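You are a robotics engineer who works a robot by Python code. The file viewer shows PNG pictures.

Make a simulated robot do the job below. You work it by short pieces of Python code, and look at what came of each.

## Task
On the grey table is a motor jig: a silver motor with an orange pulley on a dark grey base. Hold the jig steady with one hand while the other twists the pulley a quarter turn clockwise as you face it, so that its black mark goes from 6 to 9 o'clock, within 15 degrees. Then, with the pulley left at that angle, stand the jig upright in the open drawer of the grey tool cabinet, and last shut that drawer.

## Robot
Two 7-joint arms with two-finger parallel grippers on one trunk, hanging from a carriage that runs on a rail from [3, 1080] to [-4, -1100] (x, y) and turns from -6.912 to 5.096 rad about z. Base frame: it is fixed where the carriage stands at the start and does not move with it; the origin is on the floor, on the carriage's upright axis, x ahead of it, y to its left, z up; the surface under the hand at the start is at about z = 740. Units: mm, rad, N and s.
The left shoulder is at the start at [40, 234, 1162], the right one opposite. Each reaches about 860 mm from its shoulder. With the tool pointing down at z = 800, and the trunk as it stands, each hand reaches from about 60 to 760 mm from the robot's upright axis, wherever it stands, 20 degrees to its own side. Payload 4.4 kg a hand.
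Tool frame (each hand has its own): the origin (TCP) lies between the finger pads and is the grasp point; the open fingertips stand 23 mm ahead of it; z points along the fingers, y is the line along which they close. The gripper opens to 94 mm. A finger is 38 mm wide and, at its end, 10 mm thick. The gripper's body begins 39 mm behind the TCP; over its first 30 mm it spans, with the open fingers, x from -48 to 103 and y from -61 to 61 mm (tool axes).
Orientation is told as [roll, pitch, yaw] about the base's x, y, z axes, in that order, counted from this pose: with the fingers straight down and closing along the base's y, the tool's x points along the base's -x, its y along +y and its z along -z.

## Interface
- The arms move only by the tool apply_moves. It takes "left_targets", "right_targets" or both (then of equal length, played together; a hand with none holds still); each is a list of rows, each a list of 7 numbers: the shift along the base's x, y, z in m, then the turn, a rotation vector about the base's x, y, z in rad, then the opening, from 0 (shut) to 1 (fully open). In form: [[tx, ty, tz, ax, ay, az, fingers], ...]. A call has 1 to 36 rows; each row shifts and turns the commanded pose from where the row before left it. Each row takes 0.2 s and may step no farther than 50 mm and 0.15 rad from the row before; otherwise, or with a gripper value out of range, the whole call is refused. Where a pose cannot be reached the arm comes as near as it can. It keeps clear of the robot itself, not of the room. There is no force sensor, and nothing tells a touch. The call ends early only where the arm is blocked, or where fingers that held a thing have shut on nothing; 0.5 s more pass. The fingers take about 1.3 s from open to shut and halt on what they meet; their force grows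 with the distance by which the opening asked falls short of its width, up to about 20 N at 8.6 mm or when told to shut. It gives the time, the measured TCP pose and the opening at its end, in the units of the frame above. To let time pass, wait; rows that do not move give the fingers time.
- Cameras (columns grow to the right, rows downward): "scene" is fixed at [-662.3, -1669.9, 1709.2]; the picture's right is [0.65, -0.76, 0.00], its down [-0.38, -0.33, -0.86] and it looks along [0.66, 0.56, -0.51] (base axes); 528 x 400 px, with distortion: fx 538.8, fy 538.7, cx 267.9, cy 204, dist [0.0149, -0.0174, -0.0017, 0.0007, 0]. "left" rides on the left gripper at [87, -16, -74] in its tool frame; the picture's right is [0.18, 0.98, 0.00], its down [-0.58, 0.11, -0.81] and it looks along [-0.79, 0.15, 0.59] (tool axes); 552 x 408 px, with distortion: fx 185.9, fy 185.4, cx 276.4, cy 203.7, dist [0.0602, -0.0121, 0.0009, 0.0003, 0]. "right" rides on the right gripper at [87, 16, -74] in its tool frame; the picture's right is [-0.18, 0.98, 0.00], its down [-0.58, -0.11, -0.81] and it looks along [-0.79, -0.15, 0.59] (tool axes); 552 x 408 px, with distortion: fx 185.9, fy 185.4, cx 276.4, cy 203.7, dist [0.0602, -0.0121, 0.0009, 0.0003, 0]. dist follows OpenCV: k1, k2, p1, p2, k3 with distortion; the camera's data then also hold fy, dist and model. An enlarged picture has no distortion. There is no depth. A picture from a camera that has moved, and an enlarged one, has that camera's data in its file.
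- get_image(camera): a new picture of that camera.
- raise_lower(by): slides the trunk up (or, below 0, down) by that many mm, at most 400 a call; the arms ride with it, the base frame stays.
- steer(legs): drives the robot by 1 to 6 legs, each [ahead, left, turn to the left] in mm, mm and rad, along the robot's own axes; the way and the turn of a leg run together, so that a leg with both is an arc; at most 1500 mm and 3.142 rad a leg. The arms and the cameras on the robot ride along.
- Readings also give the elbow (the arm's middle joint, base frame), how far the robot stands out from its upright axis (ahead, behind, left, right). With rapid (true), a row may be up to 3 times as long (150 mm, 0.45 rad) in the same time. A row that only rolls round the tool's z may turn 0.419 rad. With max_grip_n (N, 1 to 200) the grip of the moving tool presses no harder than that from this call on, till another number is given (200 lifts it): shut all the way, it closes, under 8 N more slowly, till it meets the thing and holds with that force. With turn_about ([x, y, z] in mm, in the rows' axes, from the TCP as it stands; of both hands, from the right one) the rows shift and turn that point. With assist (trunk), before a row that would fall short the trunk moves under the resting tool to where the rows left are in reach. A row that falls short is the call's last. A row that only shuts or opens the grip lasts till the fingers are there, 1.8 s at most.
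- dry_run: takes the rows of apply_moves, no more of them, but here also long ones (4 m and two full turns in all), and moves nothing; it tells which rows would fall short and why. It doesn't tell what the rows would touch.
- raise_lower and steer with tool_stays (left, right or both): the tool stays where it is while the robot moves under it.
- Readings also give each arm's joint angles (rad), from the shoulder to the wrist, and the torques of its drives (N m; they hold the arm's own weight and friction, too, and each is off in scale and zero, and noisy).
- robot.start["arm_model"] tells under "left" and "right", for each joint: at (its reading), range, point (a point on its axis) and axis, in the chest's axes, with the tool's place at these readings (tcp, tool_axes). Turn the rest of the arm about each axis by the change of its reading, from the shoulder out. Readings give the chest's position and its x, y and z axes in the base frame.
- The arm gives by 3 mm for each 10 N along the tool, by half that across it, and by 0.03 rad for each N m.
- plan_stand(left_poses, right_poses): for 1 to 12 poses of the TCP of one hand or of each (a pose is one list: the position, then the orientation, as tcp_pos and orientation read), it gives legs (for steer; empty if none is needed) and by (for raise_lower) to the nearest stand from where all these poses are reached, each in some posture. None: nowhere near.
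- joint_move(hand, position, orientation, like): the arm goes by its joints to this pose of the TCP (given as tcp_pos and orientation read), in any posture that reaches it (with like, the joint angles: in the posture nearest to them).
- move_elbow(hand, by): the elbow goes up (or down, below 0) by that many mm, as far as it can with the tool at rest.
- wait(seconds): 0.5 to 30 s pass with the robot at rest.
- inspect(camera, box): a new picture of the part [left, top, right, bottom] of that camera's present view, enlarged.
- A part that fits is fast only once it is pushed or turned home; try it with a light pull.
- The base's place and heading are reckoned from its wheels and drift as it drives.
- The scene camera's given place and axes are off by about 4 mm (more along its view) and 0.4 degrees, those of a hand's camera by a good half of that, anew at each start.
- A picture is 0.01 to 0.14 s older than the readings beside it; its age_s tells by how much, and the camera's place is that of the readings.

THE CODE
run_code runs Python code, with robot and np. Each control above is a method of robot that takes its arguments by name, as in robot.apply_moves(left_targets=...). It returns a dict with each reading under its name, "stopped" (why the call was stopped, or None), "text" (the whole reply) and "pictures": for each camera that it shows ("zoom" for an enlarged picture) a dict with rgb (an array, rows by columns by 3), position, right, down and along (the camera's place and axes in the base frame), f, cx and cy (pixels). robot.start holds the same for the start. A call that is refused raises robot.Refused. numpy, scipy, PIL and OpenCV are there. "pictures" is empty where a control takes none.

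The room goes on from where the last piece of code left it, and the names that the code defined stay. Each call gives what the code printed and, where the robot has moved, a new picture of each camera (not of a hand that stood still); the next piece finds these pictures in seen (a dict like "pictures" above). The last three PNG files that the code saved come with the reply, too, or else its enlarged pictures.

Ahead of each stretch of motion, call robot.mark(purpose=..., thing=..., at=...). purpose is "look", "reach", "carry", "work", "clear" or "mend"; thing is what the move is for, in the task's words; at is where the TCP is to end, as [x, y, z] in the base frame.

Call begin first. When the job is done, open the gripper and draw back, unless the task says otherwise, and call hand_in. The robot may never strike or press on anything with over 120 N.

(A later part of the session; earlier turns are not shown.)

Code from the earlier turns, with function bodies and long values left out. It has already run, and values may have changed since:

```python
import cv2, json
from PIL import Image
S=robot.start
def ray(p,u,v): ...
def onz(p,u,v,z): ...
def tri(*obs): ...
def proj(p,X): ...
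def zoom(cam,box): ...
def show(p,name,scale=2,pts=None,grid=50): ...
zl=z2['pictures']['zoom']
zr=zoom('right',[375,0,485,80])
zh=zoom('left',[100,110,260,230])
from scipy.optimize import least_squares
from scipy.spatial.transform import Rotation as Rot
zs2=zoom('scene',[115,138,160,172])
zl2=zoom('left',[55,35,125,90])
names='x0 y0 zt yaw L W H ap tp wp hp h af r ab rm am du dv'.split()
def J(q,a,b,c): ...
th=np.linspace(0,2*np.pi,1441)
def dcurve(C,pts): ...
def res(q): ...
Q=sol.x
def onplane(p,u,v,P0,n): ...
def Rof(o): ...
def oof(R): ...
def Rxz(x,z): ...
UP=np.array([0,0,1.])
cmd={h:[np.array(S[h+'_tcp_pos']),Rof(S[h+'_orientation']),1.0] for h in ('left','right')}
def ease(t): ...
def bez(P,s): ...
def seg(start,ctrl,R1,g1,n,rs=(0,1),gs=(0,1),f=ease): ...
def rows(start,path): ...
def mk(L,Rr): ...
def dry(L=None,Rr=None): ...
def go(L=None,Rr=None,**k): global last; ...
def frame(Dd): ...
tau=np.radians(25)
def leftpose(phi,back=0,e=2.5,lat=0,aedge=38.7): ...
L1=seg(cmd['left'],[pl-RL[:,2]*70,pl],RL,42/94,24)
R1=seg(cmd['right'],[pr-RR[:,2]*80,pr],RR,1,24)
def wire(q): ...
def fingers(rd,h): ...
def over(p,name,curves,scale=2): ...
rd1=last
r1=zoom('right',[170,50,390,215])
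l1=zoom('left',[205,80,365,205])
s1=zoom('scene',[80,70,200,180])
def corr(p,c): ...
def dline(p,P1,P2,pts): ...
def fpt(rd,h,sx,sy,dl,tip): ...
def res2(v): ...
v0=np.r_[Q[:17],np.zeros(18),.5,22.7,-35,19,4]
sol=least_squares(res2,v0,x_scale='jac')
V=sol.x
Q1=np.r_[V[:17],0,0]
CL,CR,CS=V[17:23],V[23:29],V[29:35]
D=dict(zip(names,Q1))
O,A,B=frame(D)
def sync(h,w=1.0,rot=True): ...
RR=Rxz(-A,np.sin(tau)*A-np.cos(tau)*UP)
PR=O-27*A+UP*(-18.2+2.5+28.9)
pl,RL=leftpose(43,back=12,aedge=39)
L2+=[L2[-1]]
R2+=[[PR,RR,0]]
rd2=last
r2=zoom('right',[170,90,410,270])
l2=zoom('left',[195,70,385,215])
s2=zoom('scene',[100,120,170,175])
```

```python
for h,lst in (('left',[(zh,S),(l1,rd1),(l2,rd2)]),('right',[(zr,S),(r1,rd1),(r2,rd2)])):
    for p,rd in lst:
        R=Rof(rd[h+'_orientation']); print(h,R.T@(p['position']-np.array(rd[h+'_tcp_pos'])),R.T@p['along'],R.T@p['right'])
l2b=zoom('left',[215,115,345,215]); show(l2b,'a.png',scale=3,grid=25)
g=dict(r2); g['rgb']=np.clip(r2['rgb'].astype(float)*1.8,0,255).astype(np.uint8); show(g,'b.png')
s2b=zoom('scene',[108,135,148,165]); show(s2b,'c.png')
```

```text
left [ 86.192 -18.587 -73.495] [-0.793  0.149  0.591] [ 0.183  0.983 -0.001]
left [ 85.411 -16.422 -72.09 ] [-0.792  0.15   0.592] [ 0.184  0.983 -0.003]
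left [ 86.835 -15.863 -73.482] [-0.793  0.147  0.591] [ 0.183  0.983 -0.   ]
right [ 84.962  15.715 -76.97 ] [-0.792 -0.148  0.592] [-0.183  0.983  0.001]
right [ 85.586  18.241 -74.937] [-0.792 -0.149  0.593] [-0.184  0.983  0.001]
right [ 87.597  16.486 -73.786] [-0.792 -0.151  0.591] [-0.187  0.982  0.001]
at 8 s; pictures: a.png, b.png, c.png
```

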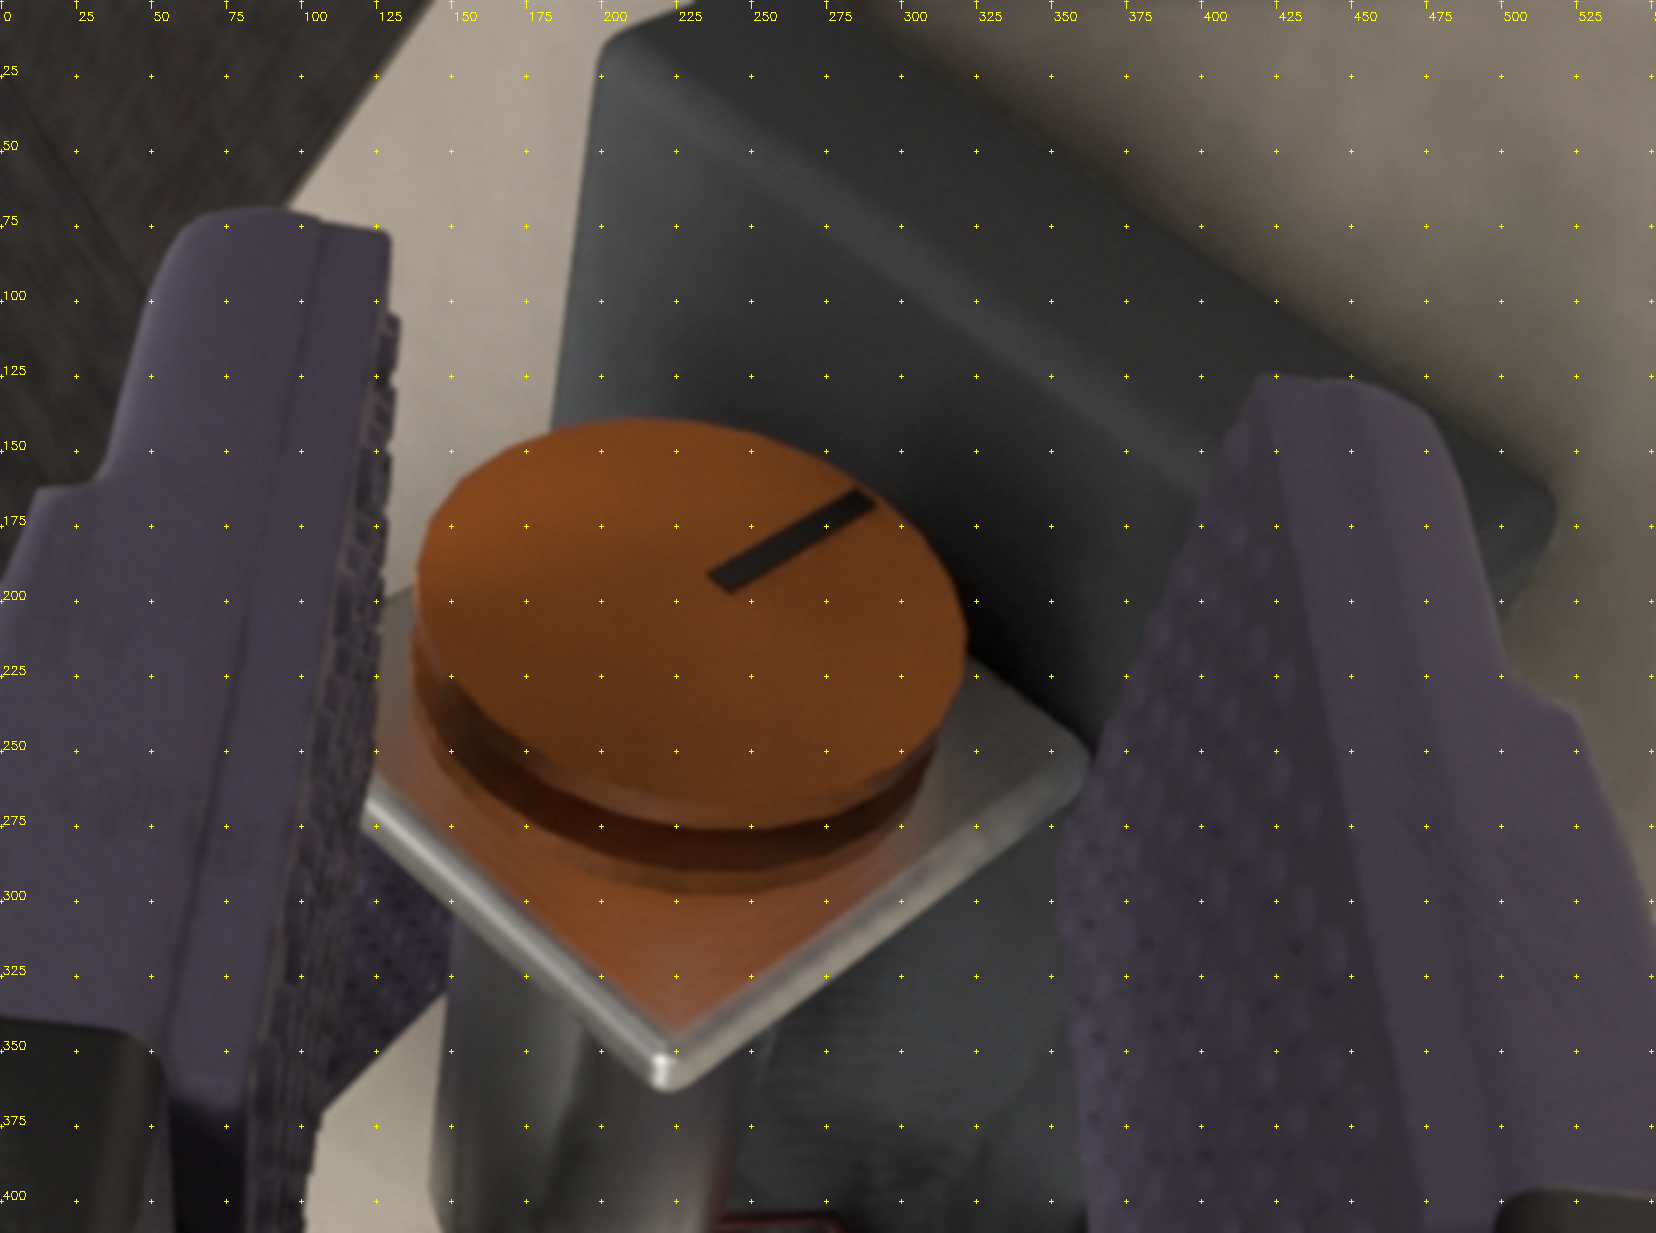

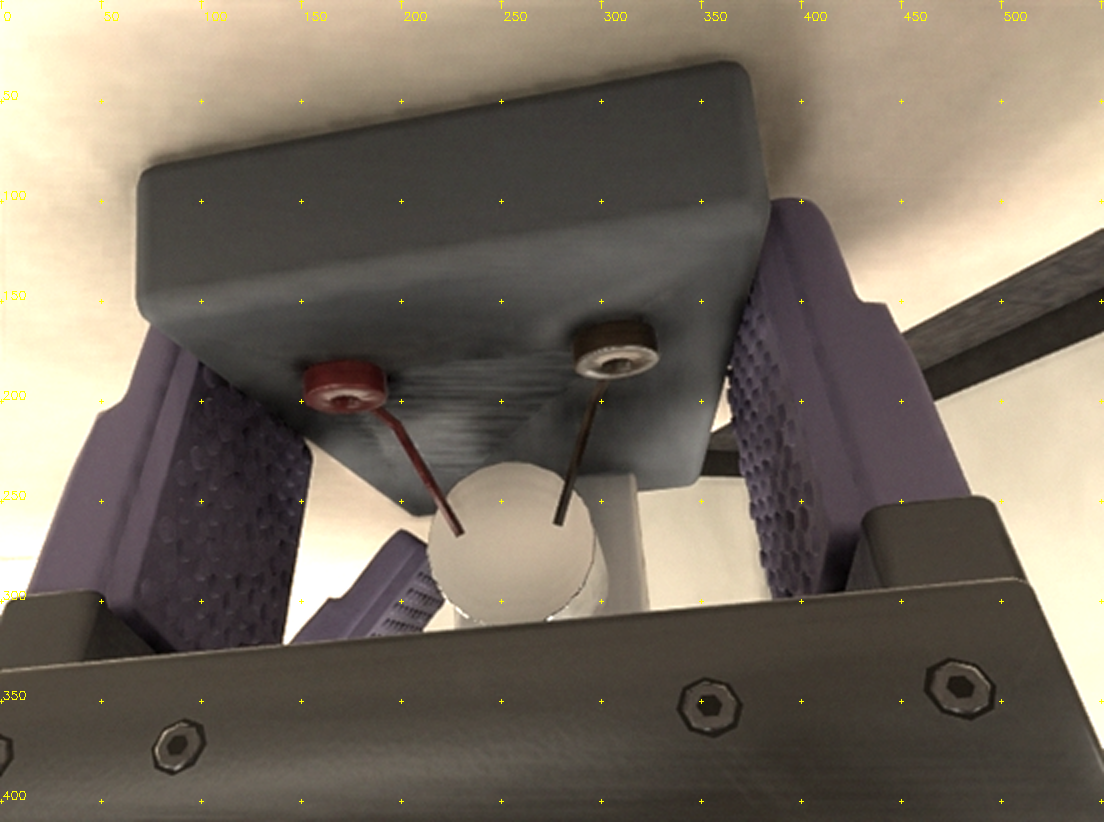

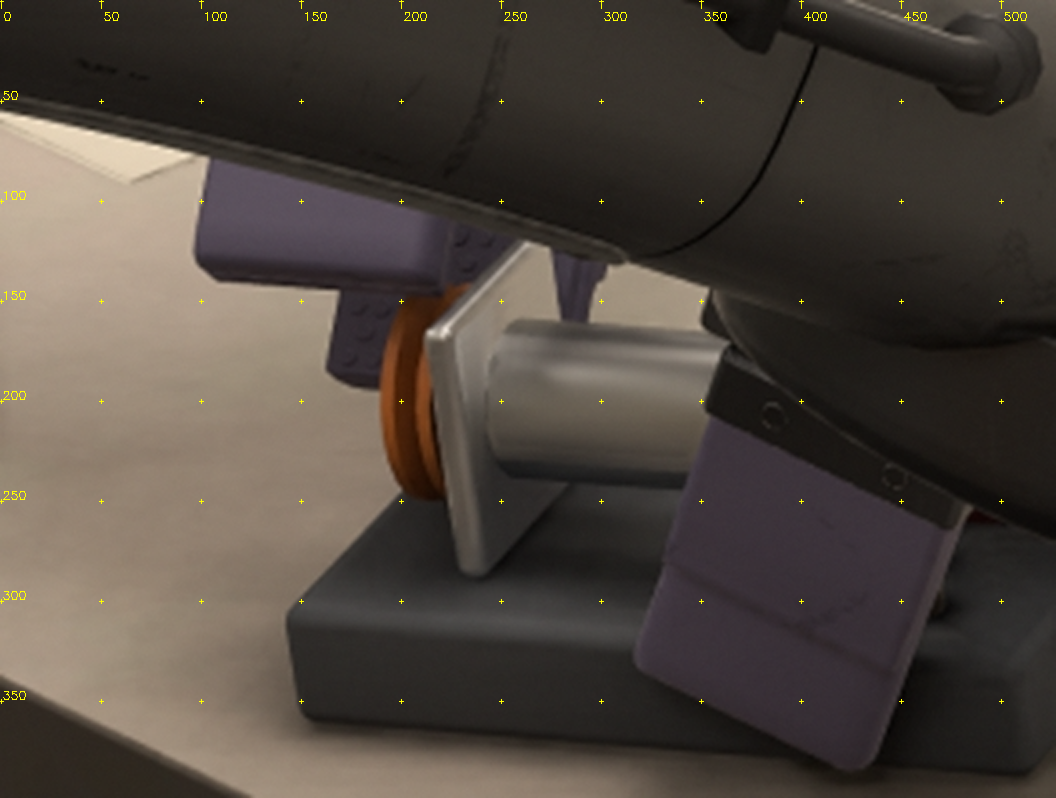

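```python
from scipy.ndimage import map_coordinates, gaussian_filter
NOM={'left':(np.array([87,-16,-74.]),None),'right':(np.array([87,16,-74.]),None)}
def axes_(s):
    al=np.array([-0.7925,s*0.149,0.5913]); rt=np.array([s*0.1845,0.9828,0]); al/=np.linalg.norm(al); rt-=al*(rt@al); rt/=np.linalg.norm(rt); return np.stack([rt,np.cross(al,rt),al],1)
NOM={'left':(np.array([87,-16,-74.]),axes_(1)),'right':(np.array([87,16,-74.]),axes_(-1))}
def camat(p,h,T,m):
    q=dict(p); t,Rc=NOM[h]; q['position']=T[0]+T[1]@(t+m[:3]); R2=T[1]@Rc@Rot.from_rotvec(m[3:6]/1000).as_matrix(); q['right'],q['down'],q['along']=R2.T; return q
def toolfromcam(p,h):
    t,Rc=NOM[h]; R=Rot.from_matrix(np.stack([p['right'],p['down'],p['along']],1)@Rc.T).as_matrix(); return p['position']-R@t,R
def meanpose(rd,p,h):
    a,Ra=toolfromcam(p,h); b,Rb=np.array(rd[h+'_tcp_pos']),Rof(rd[h+'_orientation'])
    return (a+b)/2, Rot.from_matrix([Ra,Rb]).mean().as_matrix()
def snap(p,uv,n,rng=3.5):
    im=gaussian_filter(p['rgb'].astype(float),(0.7,0.7,0)); n=np.array(n)/np.linalg.norm(n); t=np.array([-n[1],n[0]]); s=np.arange(-rng-1,rng+1.01,.125)
    pts=np.array(uv)+s[:,None,None]*n+np.arange(-3,4)[None,:,None]*t
    pr=np.stack([map_coordinates(im[...,c],[pts[...,1],pts[...,0]],order=3,mode='nearest').mean(1) for c in range(3)],1)
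    g=np.linalg.norm(pr[16:]-pr[:-16],axis=1); return np.array(uv)+s[8:-8][np.argmax(g)]*n
M={'left':[meanpose(S,zh,'left'),meanpose(rd1,l1,'left'),meanpose(rd2,l2,'left')],'right':[meanpose(S,zr,'right'),meanpose(rd1,r1,'right'),meanpose(rd2,r2,'right')]}
DL={'left':[(L1[-1][0]-np.array(S['left_tcp_pos']),L1[-1][1]@Rof(S['left_orientation']).T),(L2[-1][0]-np.array(rd1['left_tcp_pos']),L2[-1][1]@L1[-1][1].T)],
    'right':[(R1[-1][0]-np.array(S['right_tcp_pos']),R1[-1][1]@Rof(S['right_orientation']).T),(R2[-1][0]-np.array(rd1['right_tcp_pos']),R2[-1][1]@R1[-1][1].T)]}
for h in M:
    for i in (0,1): print(h,M[h][i+1][0]-M[h][i][0]-DL[h][i][0])
# views: (picture, camera, state)
VW=dict(zs2=(zs2,'scene',0),zl=(zl,'left',0),zl2=(zl2,'left',0),zh=(zh,'left',0),l1=(l1,'left',1),r1=(r1,'right',1),zr=(zr,'right',0),r2=(r2,'right',2),l2b=(l2b,'left',2),s2b=(s2b,'scene',2))
# box edges: (view, box, signs (0 = along), points)
ED=[('r2','base',(-1,0,-1),[(100,76),(340,34)]),('r2','base',(-1,1,0),[(68,110),(68,140)]),('r2','base',(-1,-1,0),[(378,60),(382,85)]),('r2','base',(0,1,1),[(160,225),(195,249)]),('r2','base',(0,-1,1),[(359,195),(354,218)]),('r2','base',(1,0,1),[(328,243),(342,241)]),('r2','plate',(1,-1,0),[(319,255),(323,295)]),
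('l2b','base',(0,-1,1),[(197,30),(184,130)]),('l2b','base',(1,0,-1),[(300,9),(400,78),(500,149)]),('l2b','plate',(-1,0,1),[(130,285),(205,353)]),('l2b','plate',(-1,1,0),[(260,338),(340,279)]),
('s2b','base',(0,-1,-1),[(180,362),(330,372)]),('s2b','base',(1,-1,0),[(143,322),(146,345)]),('s2b','base',(1,0,1),[(155,292),(190,255)]),('s2b','plate',(1,0,1),[(240,140),(255,126)]),('s2b','plate',(1,-1,0),[(223,256),(226,278)]),
('zs2','base',(0,-1,-1),[(80,283),(340,302)]),('zs2','base',(1,-1,0),[(48,245),(51,270)]),('zs2','base',(1,0,1),[(60,219),(90,187)]),('zs2','base',(0,1,1),[(340,168),(420,173)]),('zs2','base',(-1,1,0),[(443,188),(445,210)]),('zs2','plate',(1,0,1),[(135,85),(150,70)]),('zs2','plate',(-1,1,0),[(165,76),(167.5,96)]),
('r1','base',(-1,0,-1),[(150,74),(340,33)]),('r1','base',(-1,1,0),[(119.5,95),(119.5,120)]),('r1','base',(-1,-1,0),[(372,50),(376,75)]),('r1','base',(0,1,1),[(140,169),(210,271)]),('r1','base',(0,-1,1),[(375,120),(366,250)]),('r1','plate',(1,0,1),[(270,359.5),(325,354.5)]),('r1','plate',(1,-1,0),[(336,300),(340,340)]),
('l1','base',(0,-1,1),[(218,50),(208,115)]),('l1','base',(1,0,-1),[(290,42),(410,115)]),('l1','base',(0,1,-1),[(430,165),(412,202)]),('l1','plate',(-1,0,1),[(155,197),(215,248)]),('l1','plate',(-1,1,0),[(265,250),(320,217)]),
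('zl','base',(0,-1,1),[(100,172),(250,65)]),('zl','base',(1,0,-1),[(330,67),(460,226)]),('zl','base',(0,1,1),[(300,357),(430,290)]),('zl','base',(-1,0,1),[(85,222),(245,360)])]
CI=[('l2b','af','r',[(138,192),(150,165),(183,143),(215,139),(250,143),(275,153),(305,177),(322,212),(314,238)]),('l2b','ab','r',[(240,298),(200,292),(280,291)]),
('l1','af','r',[(180,148),(195,128),(225,121),(260,127),(290,145),(304,170)]),('zl2','af','r',[(221,96),(248,83),(297,94),(340,124),(405,190),(425,220),(443,268),(434,303)]),('zl2','ab','r',[(183,145),(194,188),(223,232),(271,281),(320,313),(365,328)]),
('zs2','af','r',[(89,140),(93,110),(101,92),(93,168)]),('s2b','af','r',[(189,205),(193,170),(195,230)]),('r2','am','rm',[(256,230),(230,239),(280,238),(213,272),(221,296)]),('r1','am','rm',[(277,229),(237,268),(304,243)]),('zs2','am','rm',[(288,112),(299.5,136),(296,121)])]
RG=[('zs2',1,(361,178)),('zs2',-1,(323.5,222)),('zl',1,(251.5,325)),('zl',-1,(144.5,228.5)),('zr',1,(230,124.5)),('r1',1,(203,189)),('r1',-1,(318.5,169.5)),('l1',1,(269,359)),('r2',1,(171,198.5)),('r2',-1,(307.5,180.5))]
FC=[('r1','right',94.1,1,-1,(73.5,263)),('r1','right',94.1,-1,-1,(131,353)),('r1','right',94.1,1,1,(454,200)),('r1','right',94.1,-1,1,(437,314)),('r2','right',70,-1,-1,(156,225)),('r2','right',70,-1,1,(364,190)),
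('l2b','left',41.9,1,-1,(130,76)),('l2b','left',41.9,1,1,(420,123)),('l2b','left',41.9,-1,1,(350.5,289)),('zh','left',94,1,-1,(328,56)),('zh','left',94,-1,-1,(355,209))]
# finger boxes seen by other cameras: (view, hand, width, side, signs in tool x,y,z, points)
FE=[('s2b','left',41.9,-1,(1,-1,0),[(102,92),(98.5,118)]),('s2b','left',41.9,-1,(0,1,1),[(130,141),(160,142.5)]),('s2b','left',41.9,1,(1,-1,0),[(167.5,152),(164,175)]),
    ('s2b','right',70,-1,(-1,-1,0),[(345,230),(322,312)]),('s2b','right',70,-1,(0,-1,1),[(335,343),(405,377)])]
def sn(v,pts):
    t=np.subtract(pts[-1],pts[0]); return [snap(VW[v][0],q,(-t[1],t[0]),2.5) for q in pts]
EDs=[(v,b,s,sn(v,pts)) for v,b,s,pts in ED]; FEs=[(v,h,w,sd,s,sn(v,pts)) for v,h,w,sd,s,pts in FE]
def pose6(T,x): return T[0]+x[:3], Rot.from_rotvec(x[3:6]/1000).as_matrix()@T[1]
def unpack(v):
    q=np.r_[v[:17],0,0]; q2=q.copy(); q2[[0,1,3]]+=v[17:20]*[1,1,.001]
    mt={'left':v[20:26],'right':v[26:32]}; cs=v[32:38]; ex=v[38:45]
    T={h:[pose6(M[h][i],v[45+18*k+6*i:51+18*k+6*i]) for i in range(3)] for k,h in enumerate(('left','right'))}
    cams={n:(corr(p,cs) if c=='scene' else camat(p,c,T[c][st],mt[c])) for n,(p,c,st) in VW.items()}
    return q,q2,mt,cs,ex,T,cams
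def edge_res(p,C,Rb,half,rho,s,pts):
    s=np.array(s); P=C+Rb@(s*(half-rho)); u=Rb[:,np.argmin(abs(s))]; out=[]
    for uv in pts:
        o,d=ray(p,*uv); n=np.cross(d,u); n/=np.linalg.norm(n)
        if n@(Rb@s)<0: n=-n
        out.append(n@(o-P)-rho)
    return np.array(out)
th=np.linspace(0,2*np.pi,721)
def res3(v,lab=False):
    q,q2,mt,cs,ex,T,cams=unpack(v); dl,tip,ra,rb,rc,rho,rhop=ex; R=[]; Lb=[]
    def add(x,l): x=np.atleast_1d(x); R.extend(x); Lb.extend([l]*len(x))
    d=dict(zip(names,q)); qq=lambda vw: q2 if VW[vw][2]==2 else q
    for vw,b,s,pts in EDs:
        Oj,Aj,Bj=frame(dict(zip(names,qq(vw)))); Rb=np.stack([Aj,Bj,UP],1)
        if b=='base': C,half,r_=Oj-UP*d['H']/2,np.array([d['L'],d['W'],d['H']])/2,rho
        else: C,half,r_=Oj+Aj*(d['ap']-d['tp']/2)+UP*d['hp']/2,np.array([d['tp'],d['wp'],d['hp']])/2,rhop
        add(edge_res(cams[vw],C,Rb,half,r_,s,pts)/.25,(vw,b,s))
    for vw,h,w,sd,s,pts in FEs:
        t,Rt=T[h][VW[vw][2]]; add(edge_res(cams[vw],t+Rt@np.array([0,sd*(w/2+5.3),0]),Rt,np.array([19,4.7,23]),1,s,pts)/.4,(vw,h,sd,s))
    for vw,a,r_,pts in CI:
        p=cams[vw]; C=J(qq(vw),d[a],d[r_]*np.cos(th),d['h']+d[r_]*np.sin(th)); k=(C.mean(0)-p['position'])@p['along']/p['f']; add(dcurve(proj(p,C),np.array(pts))*k/.25,(vw,a))
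    for vw,s,uv in RG:
        p=cams[vw]; X=J(qq(vw),ra,s*rb,rc); add((proj(p,X)[0]-uv)*((X-p['position'])@p['along']/p['f'])/.35,(vw,'ring'))
    for vw,h,w,sx,sy,uv in FC:
        p=cams[vw]; t,Rt=T[h][VW[vw][2]]; X=t+Rt@np.array([19*sx,sy*(w/2+dl),tip]); add((proj(p,X)[0]-uv)*((X-p['position'])@p['along']/p['f'])/(.25 if sx>0 else .5),(vw,'fc',sx,sy))
    for k,h in enumerate(('left','right')):
        add(mt[h][:3]/2.3,'mt'); add(mt[h][3:]/4,'mtr')
        for i in range(3):
            x=v[45+18*k+6*i:51+18*k+6*i]; add(x[:3]/.7,('pose',h,i)); add(x[3:]/1.2,('poser',h,i))
        for i in range(2):
            add((T[h][i+1][0]-T[h][i][0]-DL[h][i][0])/(.8,.5)[i],('delta',h,i))
    add(cs[:3]/5,'cs'); add(cs[3:]/7,'csr'); add([(dl-.5)/.4,(tip-22.8)/.4,(rho-2)/1,(rhop-1)/.5,(d['W']-70.2)/.5],'ex'); add(v[17:20]/[3,3,20],'shift')
    return (np.array(R),Lb) if lab else np.array(R)
v0=np.r_[Q1[:17],np.zeros(21),.5,22.8,-35.7,18,3.8,2,1,np.zeros(36)]
sol=least_squares(res3,v0,x_scale='jac',loss='soft_l1',f_scale=1.5,max_nfev=40); V=sol.x
q,Q2,MT,CS,ex,T,cams=unpack(V)
print(dict(zip(names,map(float,Q2.round(3))))); print('shift',V[17:20],MT,CS,ex)
Rr_,Lb=res3(V,True); print(Rr_.std(),[(Lb[i],round(Rr_[i],1)) for i in np.argsort(-abs(Rr_))[:8]])
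def rel(v):
    q,q2,mt,cs,ex,T,c=unpack(v); d=dict(zip(names,q2)); t,Rt=T['left'][2]; return Rt.T@(J(q2,d['ap'],0,d['h'])-t)
cov=np.linalg.inv(sol.jac.T@sol.jac); G=np.stack([(rel(V+1e-4*e)-rel(V))/1e-4 for e in np.eye(len(V))],1)
print('axis at plate front in left tool',rel(V),'sd',np.sqrt(np.diag(G@cov@G.T)))
D=dict(zip(names,Q2)); O,A,B=frame(D); print('axis dir',T['left'][2][1].T@A,'up',T['left'][2][1].T@UP)
print('right tool in jig',(T['right'][2][0]-O)@np.stack([A,B,UP],1))
over(cams['l2b'],'a.png',wire(Q2)); over(cams['s2b'],'b.png',wire(Q2)+fingers({'left_tcp_pos':T['left'][2][0],'left_orientation':oof(T['left'][2][1]),'left_gripper_width':41.9},'left')); over(cams['r2'],'c.png',wire(Q2)+fingers({'left_tcp_pos':T['left'][2][0],'left_orientation':oof(T['left'][2][1]),'left_gripper_width':41.9},'left'))
```

```text
left [-0.847  0.212 -0.107]
left [ 0.506  0.045 -0.526]
right [-0.22   1.212 -1.347]
right [-0.684 -1.468  0.249]
{'x0': 511.646, 'y0': 43.278, 'zt': 760.992, 'yaw': 2.101, 'L': 120.015, 'W': 70.051, 'H': 20.398, 'ap': 36.271, 'tp': 4.044, 'wp': 40.248, 'hp': 40.768, 'h': 21.801, 'af': 46.878, 'r': 16.992, 'ab': 38.683, 'rm': 12.336, 'am': -17.752, 'du': 0.0, 'dv': 0.0}
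shift [-1.837 -0.869 -3.464] {'left': array([-0.846,  0.723, -1.72 , -3.612, -1.726,  1.693]), 'right': array([ 3.65 ,  1.856, -3.039, -3.723, -4.69 , -1.077])} [-2.179  2.516  0.708 -1.126  2.131  3.988] [  0.989  22.424 -36.108  18.057   3.13    3.592   1.18 ]
10.979193507871665 [(('s2b', 'right', -1, (0, -1, 1)), np.float64(116.7)), (('s2b', 'right', -1, (0, -1, 1)), np.float64(116.7)), (('s2b', 'right', -1, (-1, -1, 0)), np.float64(43.7)), (('s2b', 'right', -1, (-1, -1, 0)), np.float64(42.1)), (('r2', 'fc', -1, 1), np.float64(7.6)), (('r1', 'plate', (1, 0, 1)), np.float64(5.3)), (('zl', 'base', (1, 0, -1)), np.float64(4.1)), (('l2b', 'plate', (-1, 0, 1)), np.float64(3.5))]
axis at plate front in left tool [-20.493  -3.039  32.156] sd [0.37  0.202 0.317]
axis dir [ 1.     0.004 -0.001] up [ 0.002 -0.682 -0.731]
right tool in jig [-25.381   0.402  11.118]
at 8 s; pictures: a.png, b.png, c.png
```

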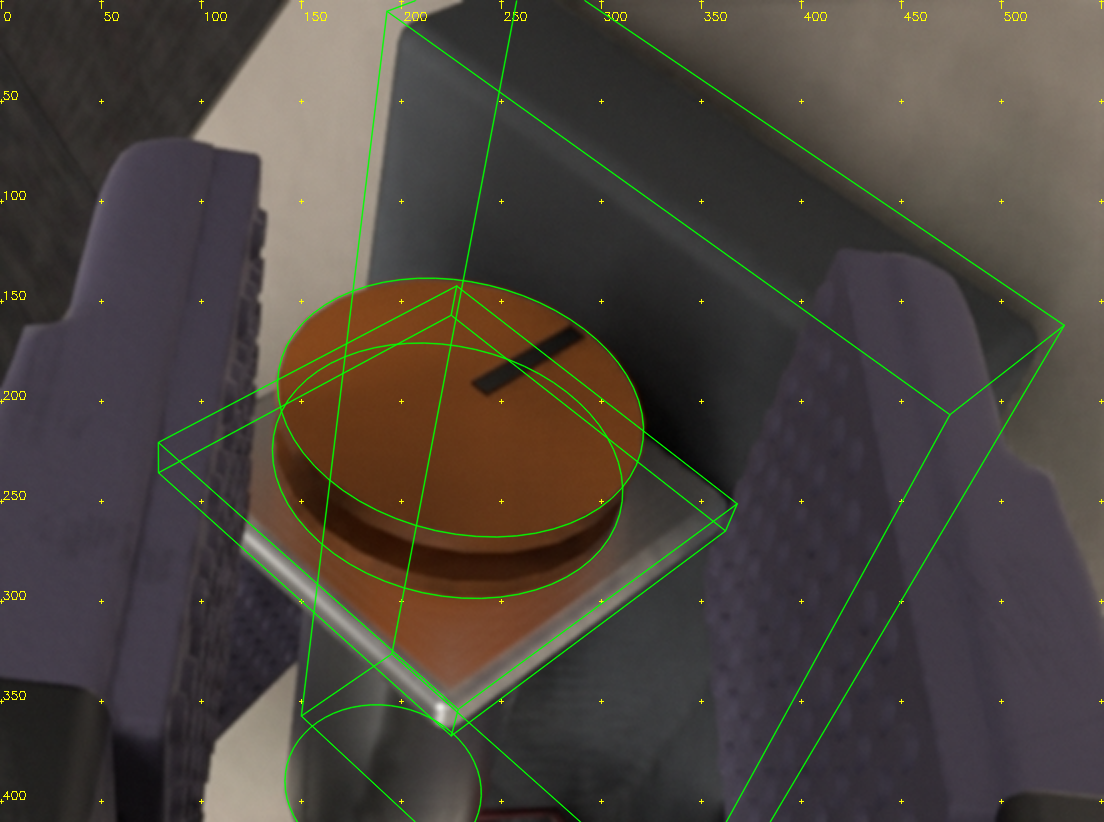

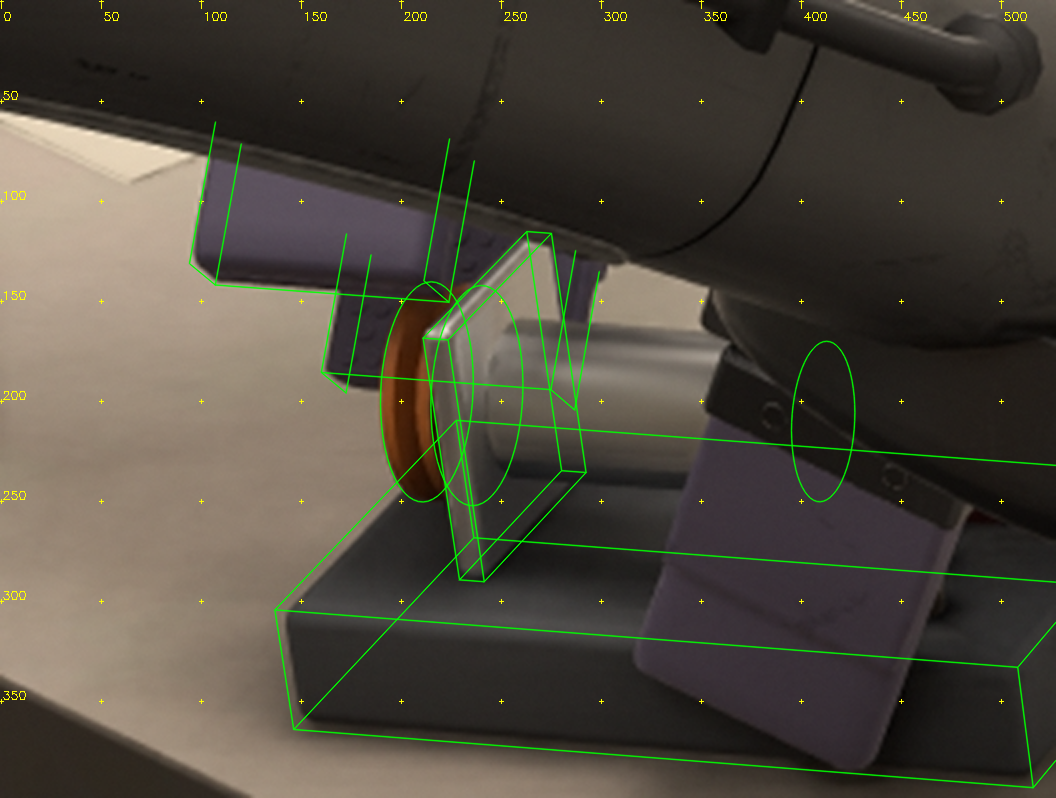

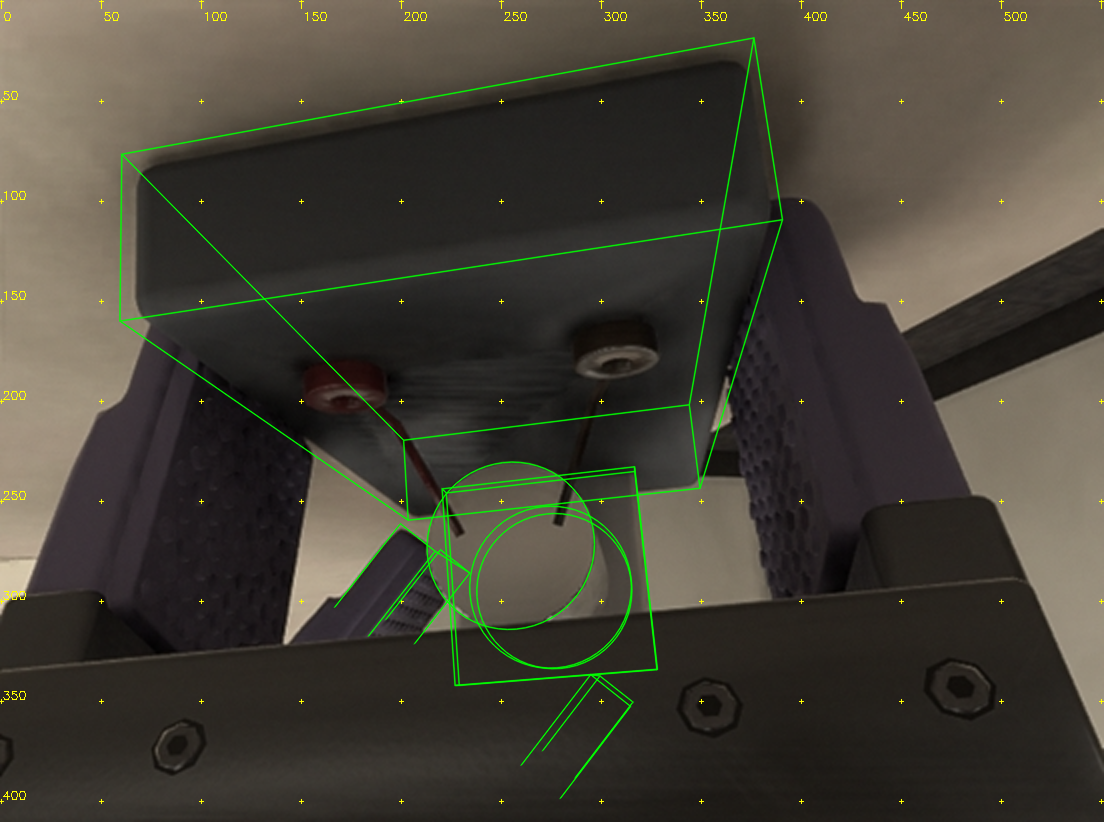

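```python
FE[3]=('s2b','right',70,1,(-1,1,0),[(330,289),(322,312)]); FE[4]=('s2b','right',70,1,(0,1,1),[(335,343),(405,377)])
FE=FE[:3]
FEs=[(v,h,w,sd,s,sn(v,pts)) for v,h,w,sd,s,pts in FE]; FC=[f for f in FC if not(f[0]=='r2' and f[4]==1)]
sol=least_squares(res3,V,x_scale='jac',loss='soft_l1',f_scale=1.5,max_nfev=40); V=sol.x
q,Q2,MT,CS,ex,T,cams=unpack(V); D=dict(zip(names,Q2)); O,A,B=frame(D)
print(dict(zip(names,map(float,Q2.round(3))))); print(MT,CS,ex,rel(V),res3(V).std())
print('right tool in jig',(T['right'][2][0]-O)@np.stack([A,B,UP],1))
assert np.linalg.norm(rel(V)-[-20.5,-3,32.2])<1.5
cmd['left'][0]=T['left'][2][0].copy(); cmd['right'][0]=T['right'][2][0].copy()
AE=D['ap']+2.8
L3=seg(cmd['left'],[leftpose(43,back=10,aedge=AE)[0],leftpose(43,back=8,aedge=AE)[0],leftpose(43,e=2.3,aedge=AE)[0]],leftpose(43)[1],37/94,6,gs=(0,.01))
print(np.array(rows(cmd['left'],L3))*1000)
robot.mark(purpose='reach',thing='orange pulley',at=[float(v) for v in L3[-1][0]])
r=go(L3); rd3=last
l3=zoom('left',[215,115,345,215]); r3=zoom('right',[215,165,335,255]); s3=zoom('scene',[108,135,148,165])
def fing(Tt,w): return fingers({'left_tcp_pos':Tt[0],'left_orientation':oof(Tt[1]),'left_gripper_width':w},'left')
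def triple(l,r,s):
    F=fing(cmd['left'],last['left_gripper_width'])
    over(camat(l,'left',cmd['left'],MT['left']),'a.png',wire(Q2)); over(corr(s,CS),'b.png',wire(Q2)+F); over(camat(r,'right',T['right'][2],MT['right']),'c.png',wire(Q2)+F)
triple(l3,r3,s3)
```

```text
{'x0': 511.383, 'y0': 43.869, 'zt': 759.841, 'yaw': 2.103, 'L': 119.968, 'W': 70.053, 'H': 19.897, 'ap': 36.488, 'tp': 4.28, 'wp': 40.26, 'hp': 41.029, 'h': 22.187, 'af': 46.981, 'r': 16.999, 'ab': 38.748, 'rm': 12.376, 'am': -17.813, 'du': 0.0, 'dv': 0.0}
{'left': array([-0.944,  0.831, -1.608, -2.352, -1.446,  1.694]), 'right': array([ 2.587,  1.807, -2.019, -0.201, -4.094, -1.723])} [ 1.961  0.957 -2.125 -2.641  0.274  5.121] [  0.784  22.668 -36.178  18.104   3.429   2.876   1.215] [-20.319  -2.911  32.337] 0.8256325872816284
right tool in jig [-27.617   0.392  12.664]
[[ -0.772  -0.101   0.103  -0.     -0.     -0.305 393.617]
 [ -1.668  -0.318  -0.078  -0.     -0.     -0.763 393.617]
 [ -1.911  -0.642  -0.926   0.      0.     -0.992 393.617]
 [ -2.074  -1.036  -2.026  -0.      0.     -0.992 393.617]
 [ -2.016  -1.157  -2.42   -0.     -0.     -0.763 393.617]
 [ -0.965  -0.567  -1.199   0.     -0.     -0.305 393.617]]
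stopped: None t 10.1
left [492.8, 102.6, 797.9] err [-1.2  1.3  0.7] [0.002 0.002 0.002] w 36.9 q [0.909, 0.4, -1.122, 1.246, 1.674, -1.737, -0.271] elbow [330.0, 354.3, 953.8] tau [24.62, 0.68, 5.25, 4.19, 0.71, -0.06, 0.0]
right [525.7, 20.2, 772.4] err [-0.  -0.1 -0.1] [-0.001 -0.001  0.001] w 70.0 q [1.03, 0.234, -1.384, 1.239, 1.464, -1.272, -1.206] elbow [357.8, -289.9, 978.2] tau [26.41, -2.42, 4.06, 1.38, 0.43, 0.21, 0.21]
at 10 s; pictures: scene, left, a.png, b.png, c.png
```

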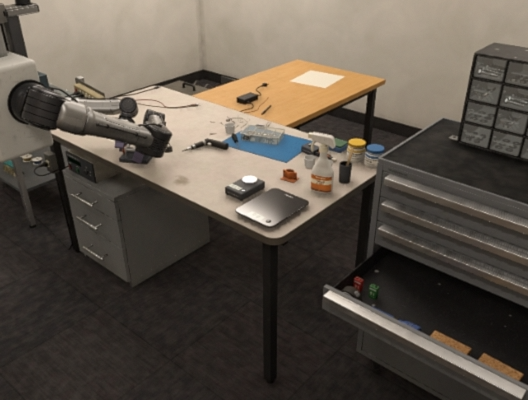

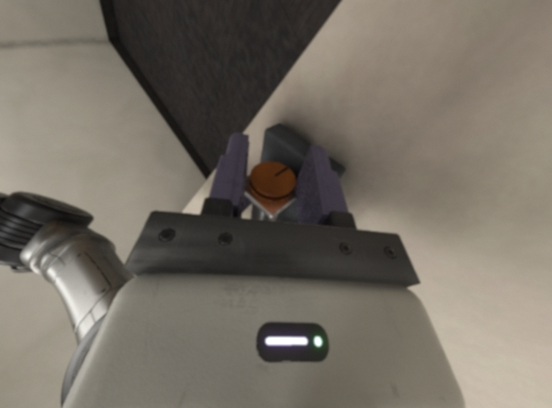

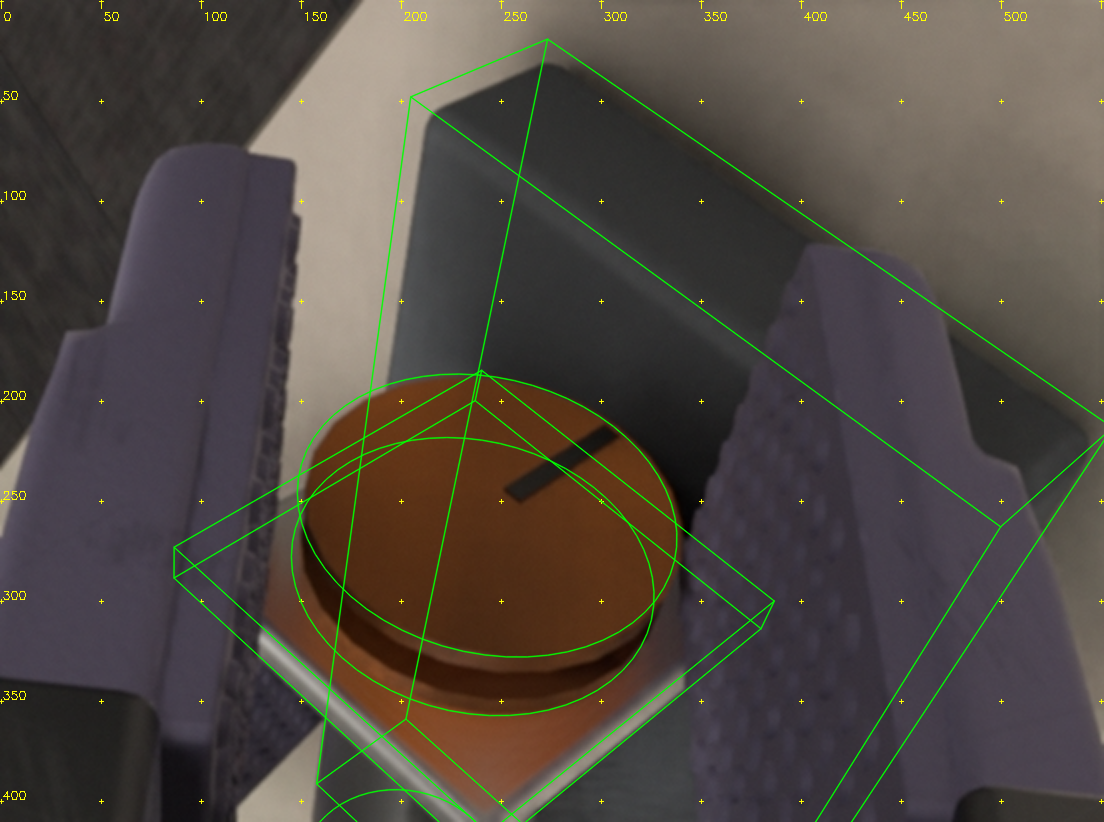

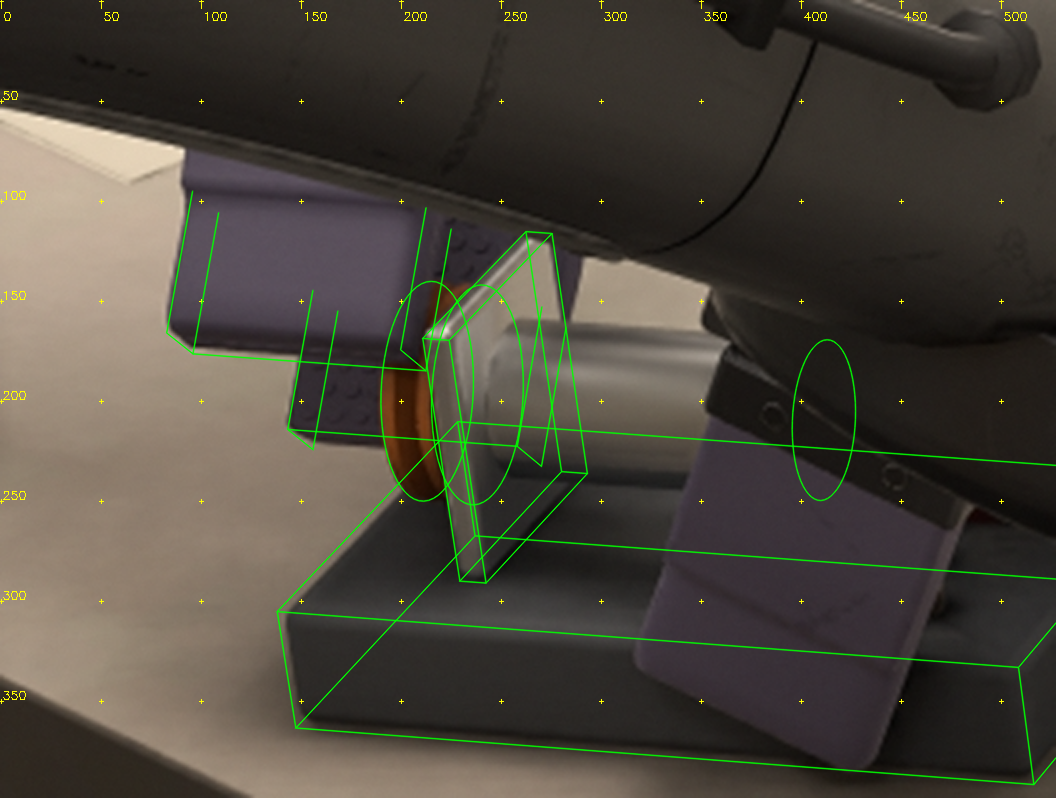

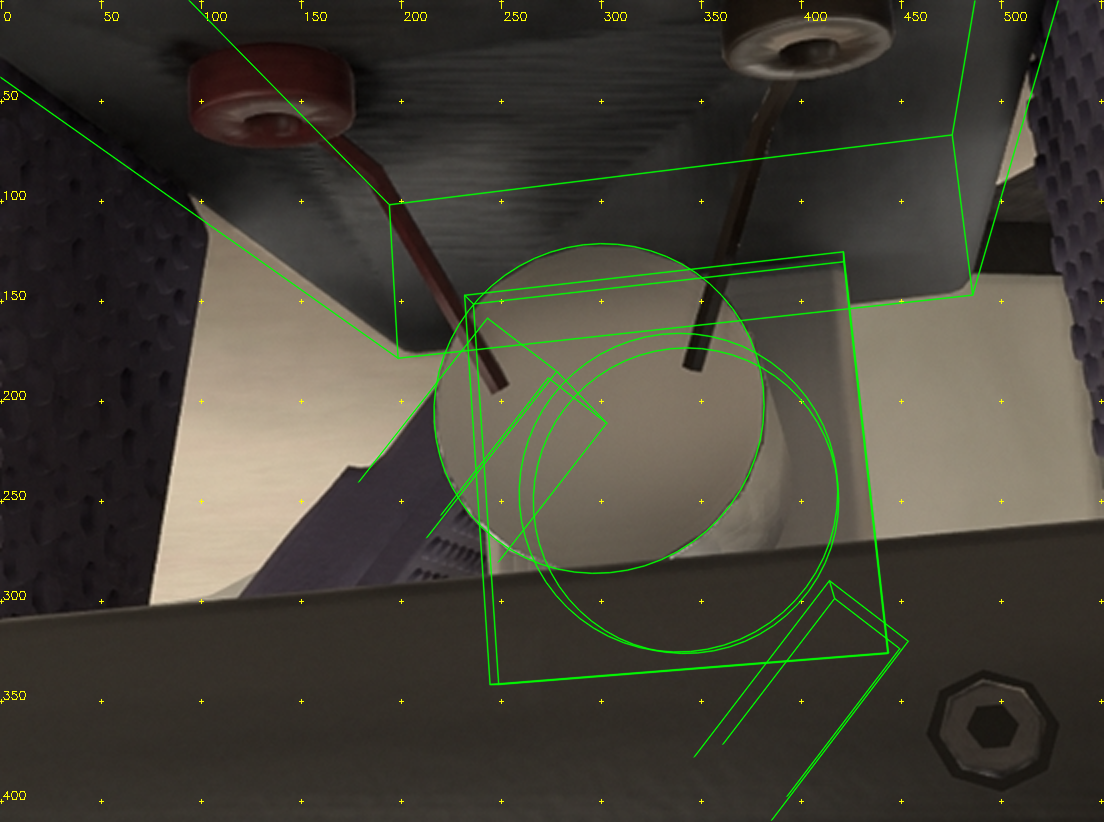

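```python
cmd['left'][0]=cmd['left'][0]-0.4*cmd['left'][1][:,1]
p,Rl=leftpose(43,e=2.3,aedge=AE)
L4=[[p,Rl,0.2],[p,Rl,0]]
r=go(L4)
assert 29<last['left_gripper_width']<36
L5=[[*leftpose(43-89.5*ease(i/17),e=2.3,aedge=AE),0] for i in range(1,18)]
robot.mark(purpose='work',thing='orange pulley',at=[float(v) for v in L5[-1][0]])
r=go(L5); rd4=last
l4=zoom('left',[215,115,345,215]); r4=zoom('right',[235,165,355,255]); s4=zoom('scene',[98,128,158,173])
triple(l4,r4,s4)
```

```text
stopped: None t 12.1
left [493.4, 102.2, 797.7] err [-0.6  0.9  0.5] [ 0.007  0.001 -0.   ] w 33.2 q [0.913, 0.396, -1.124, 1.239, 1.67, -1.74, -0.272] elbow [328.4, 353.1, 954.8] tau [27.25, -0.53, 6.61, 4.19, 0.97, -0.02, -0.04]
right [525.9, 19.9, 772.5] err [ 0.2 -0.4 -0. ] [ 0.     0.001 -0.002] w 70.0 q [1.03, 0.236, -1.382, 1.237, 1.468, -1.272, -1.208] elbow [361.9, -291.1, 976.0] tau [25.78, -3.57, 3.99, 1.64, 0.79, 0.15, 0.15]
stopped: None t 15.8
left [468.1, 87.5, 797.3] err [-0.8  1.   1. ] [-0.003 -0.     0.001] w 33.2 q [1.002, 0.393, -1.676, 1.89, 0.255, -1.85, 0.466] elbow [339.7, 349.3, 963.9] tau [23.11, -0.94, 6.21, 3.33, -0.69, -0.19, -0.06]
right [525.6, 20.0, 772.5] err [-0.1 -0.3 -0. ] [-0.001  0.001 -0.002] w 70.0 q [1.03, 0.236, -1.382, 1.241, 1.466, -1.272, -1.204] elbow [361.9, -291.1, 976.0] tau [25.8, -2.71, 3.9, 1.86, 0.48, 0.22, 0.16]
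at 16 s; pictures: scene, left, a.png, b.png, c.png
```

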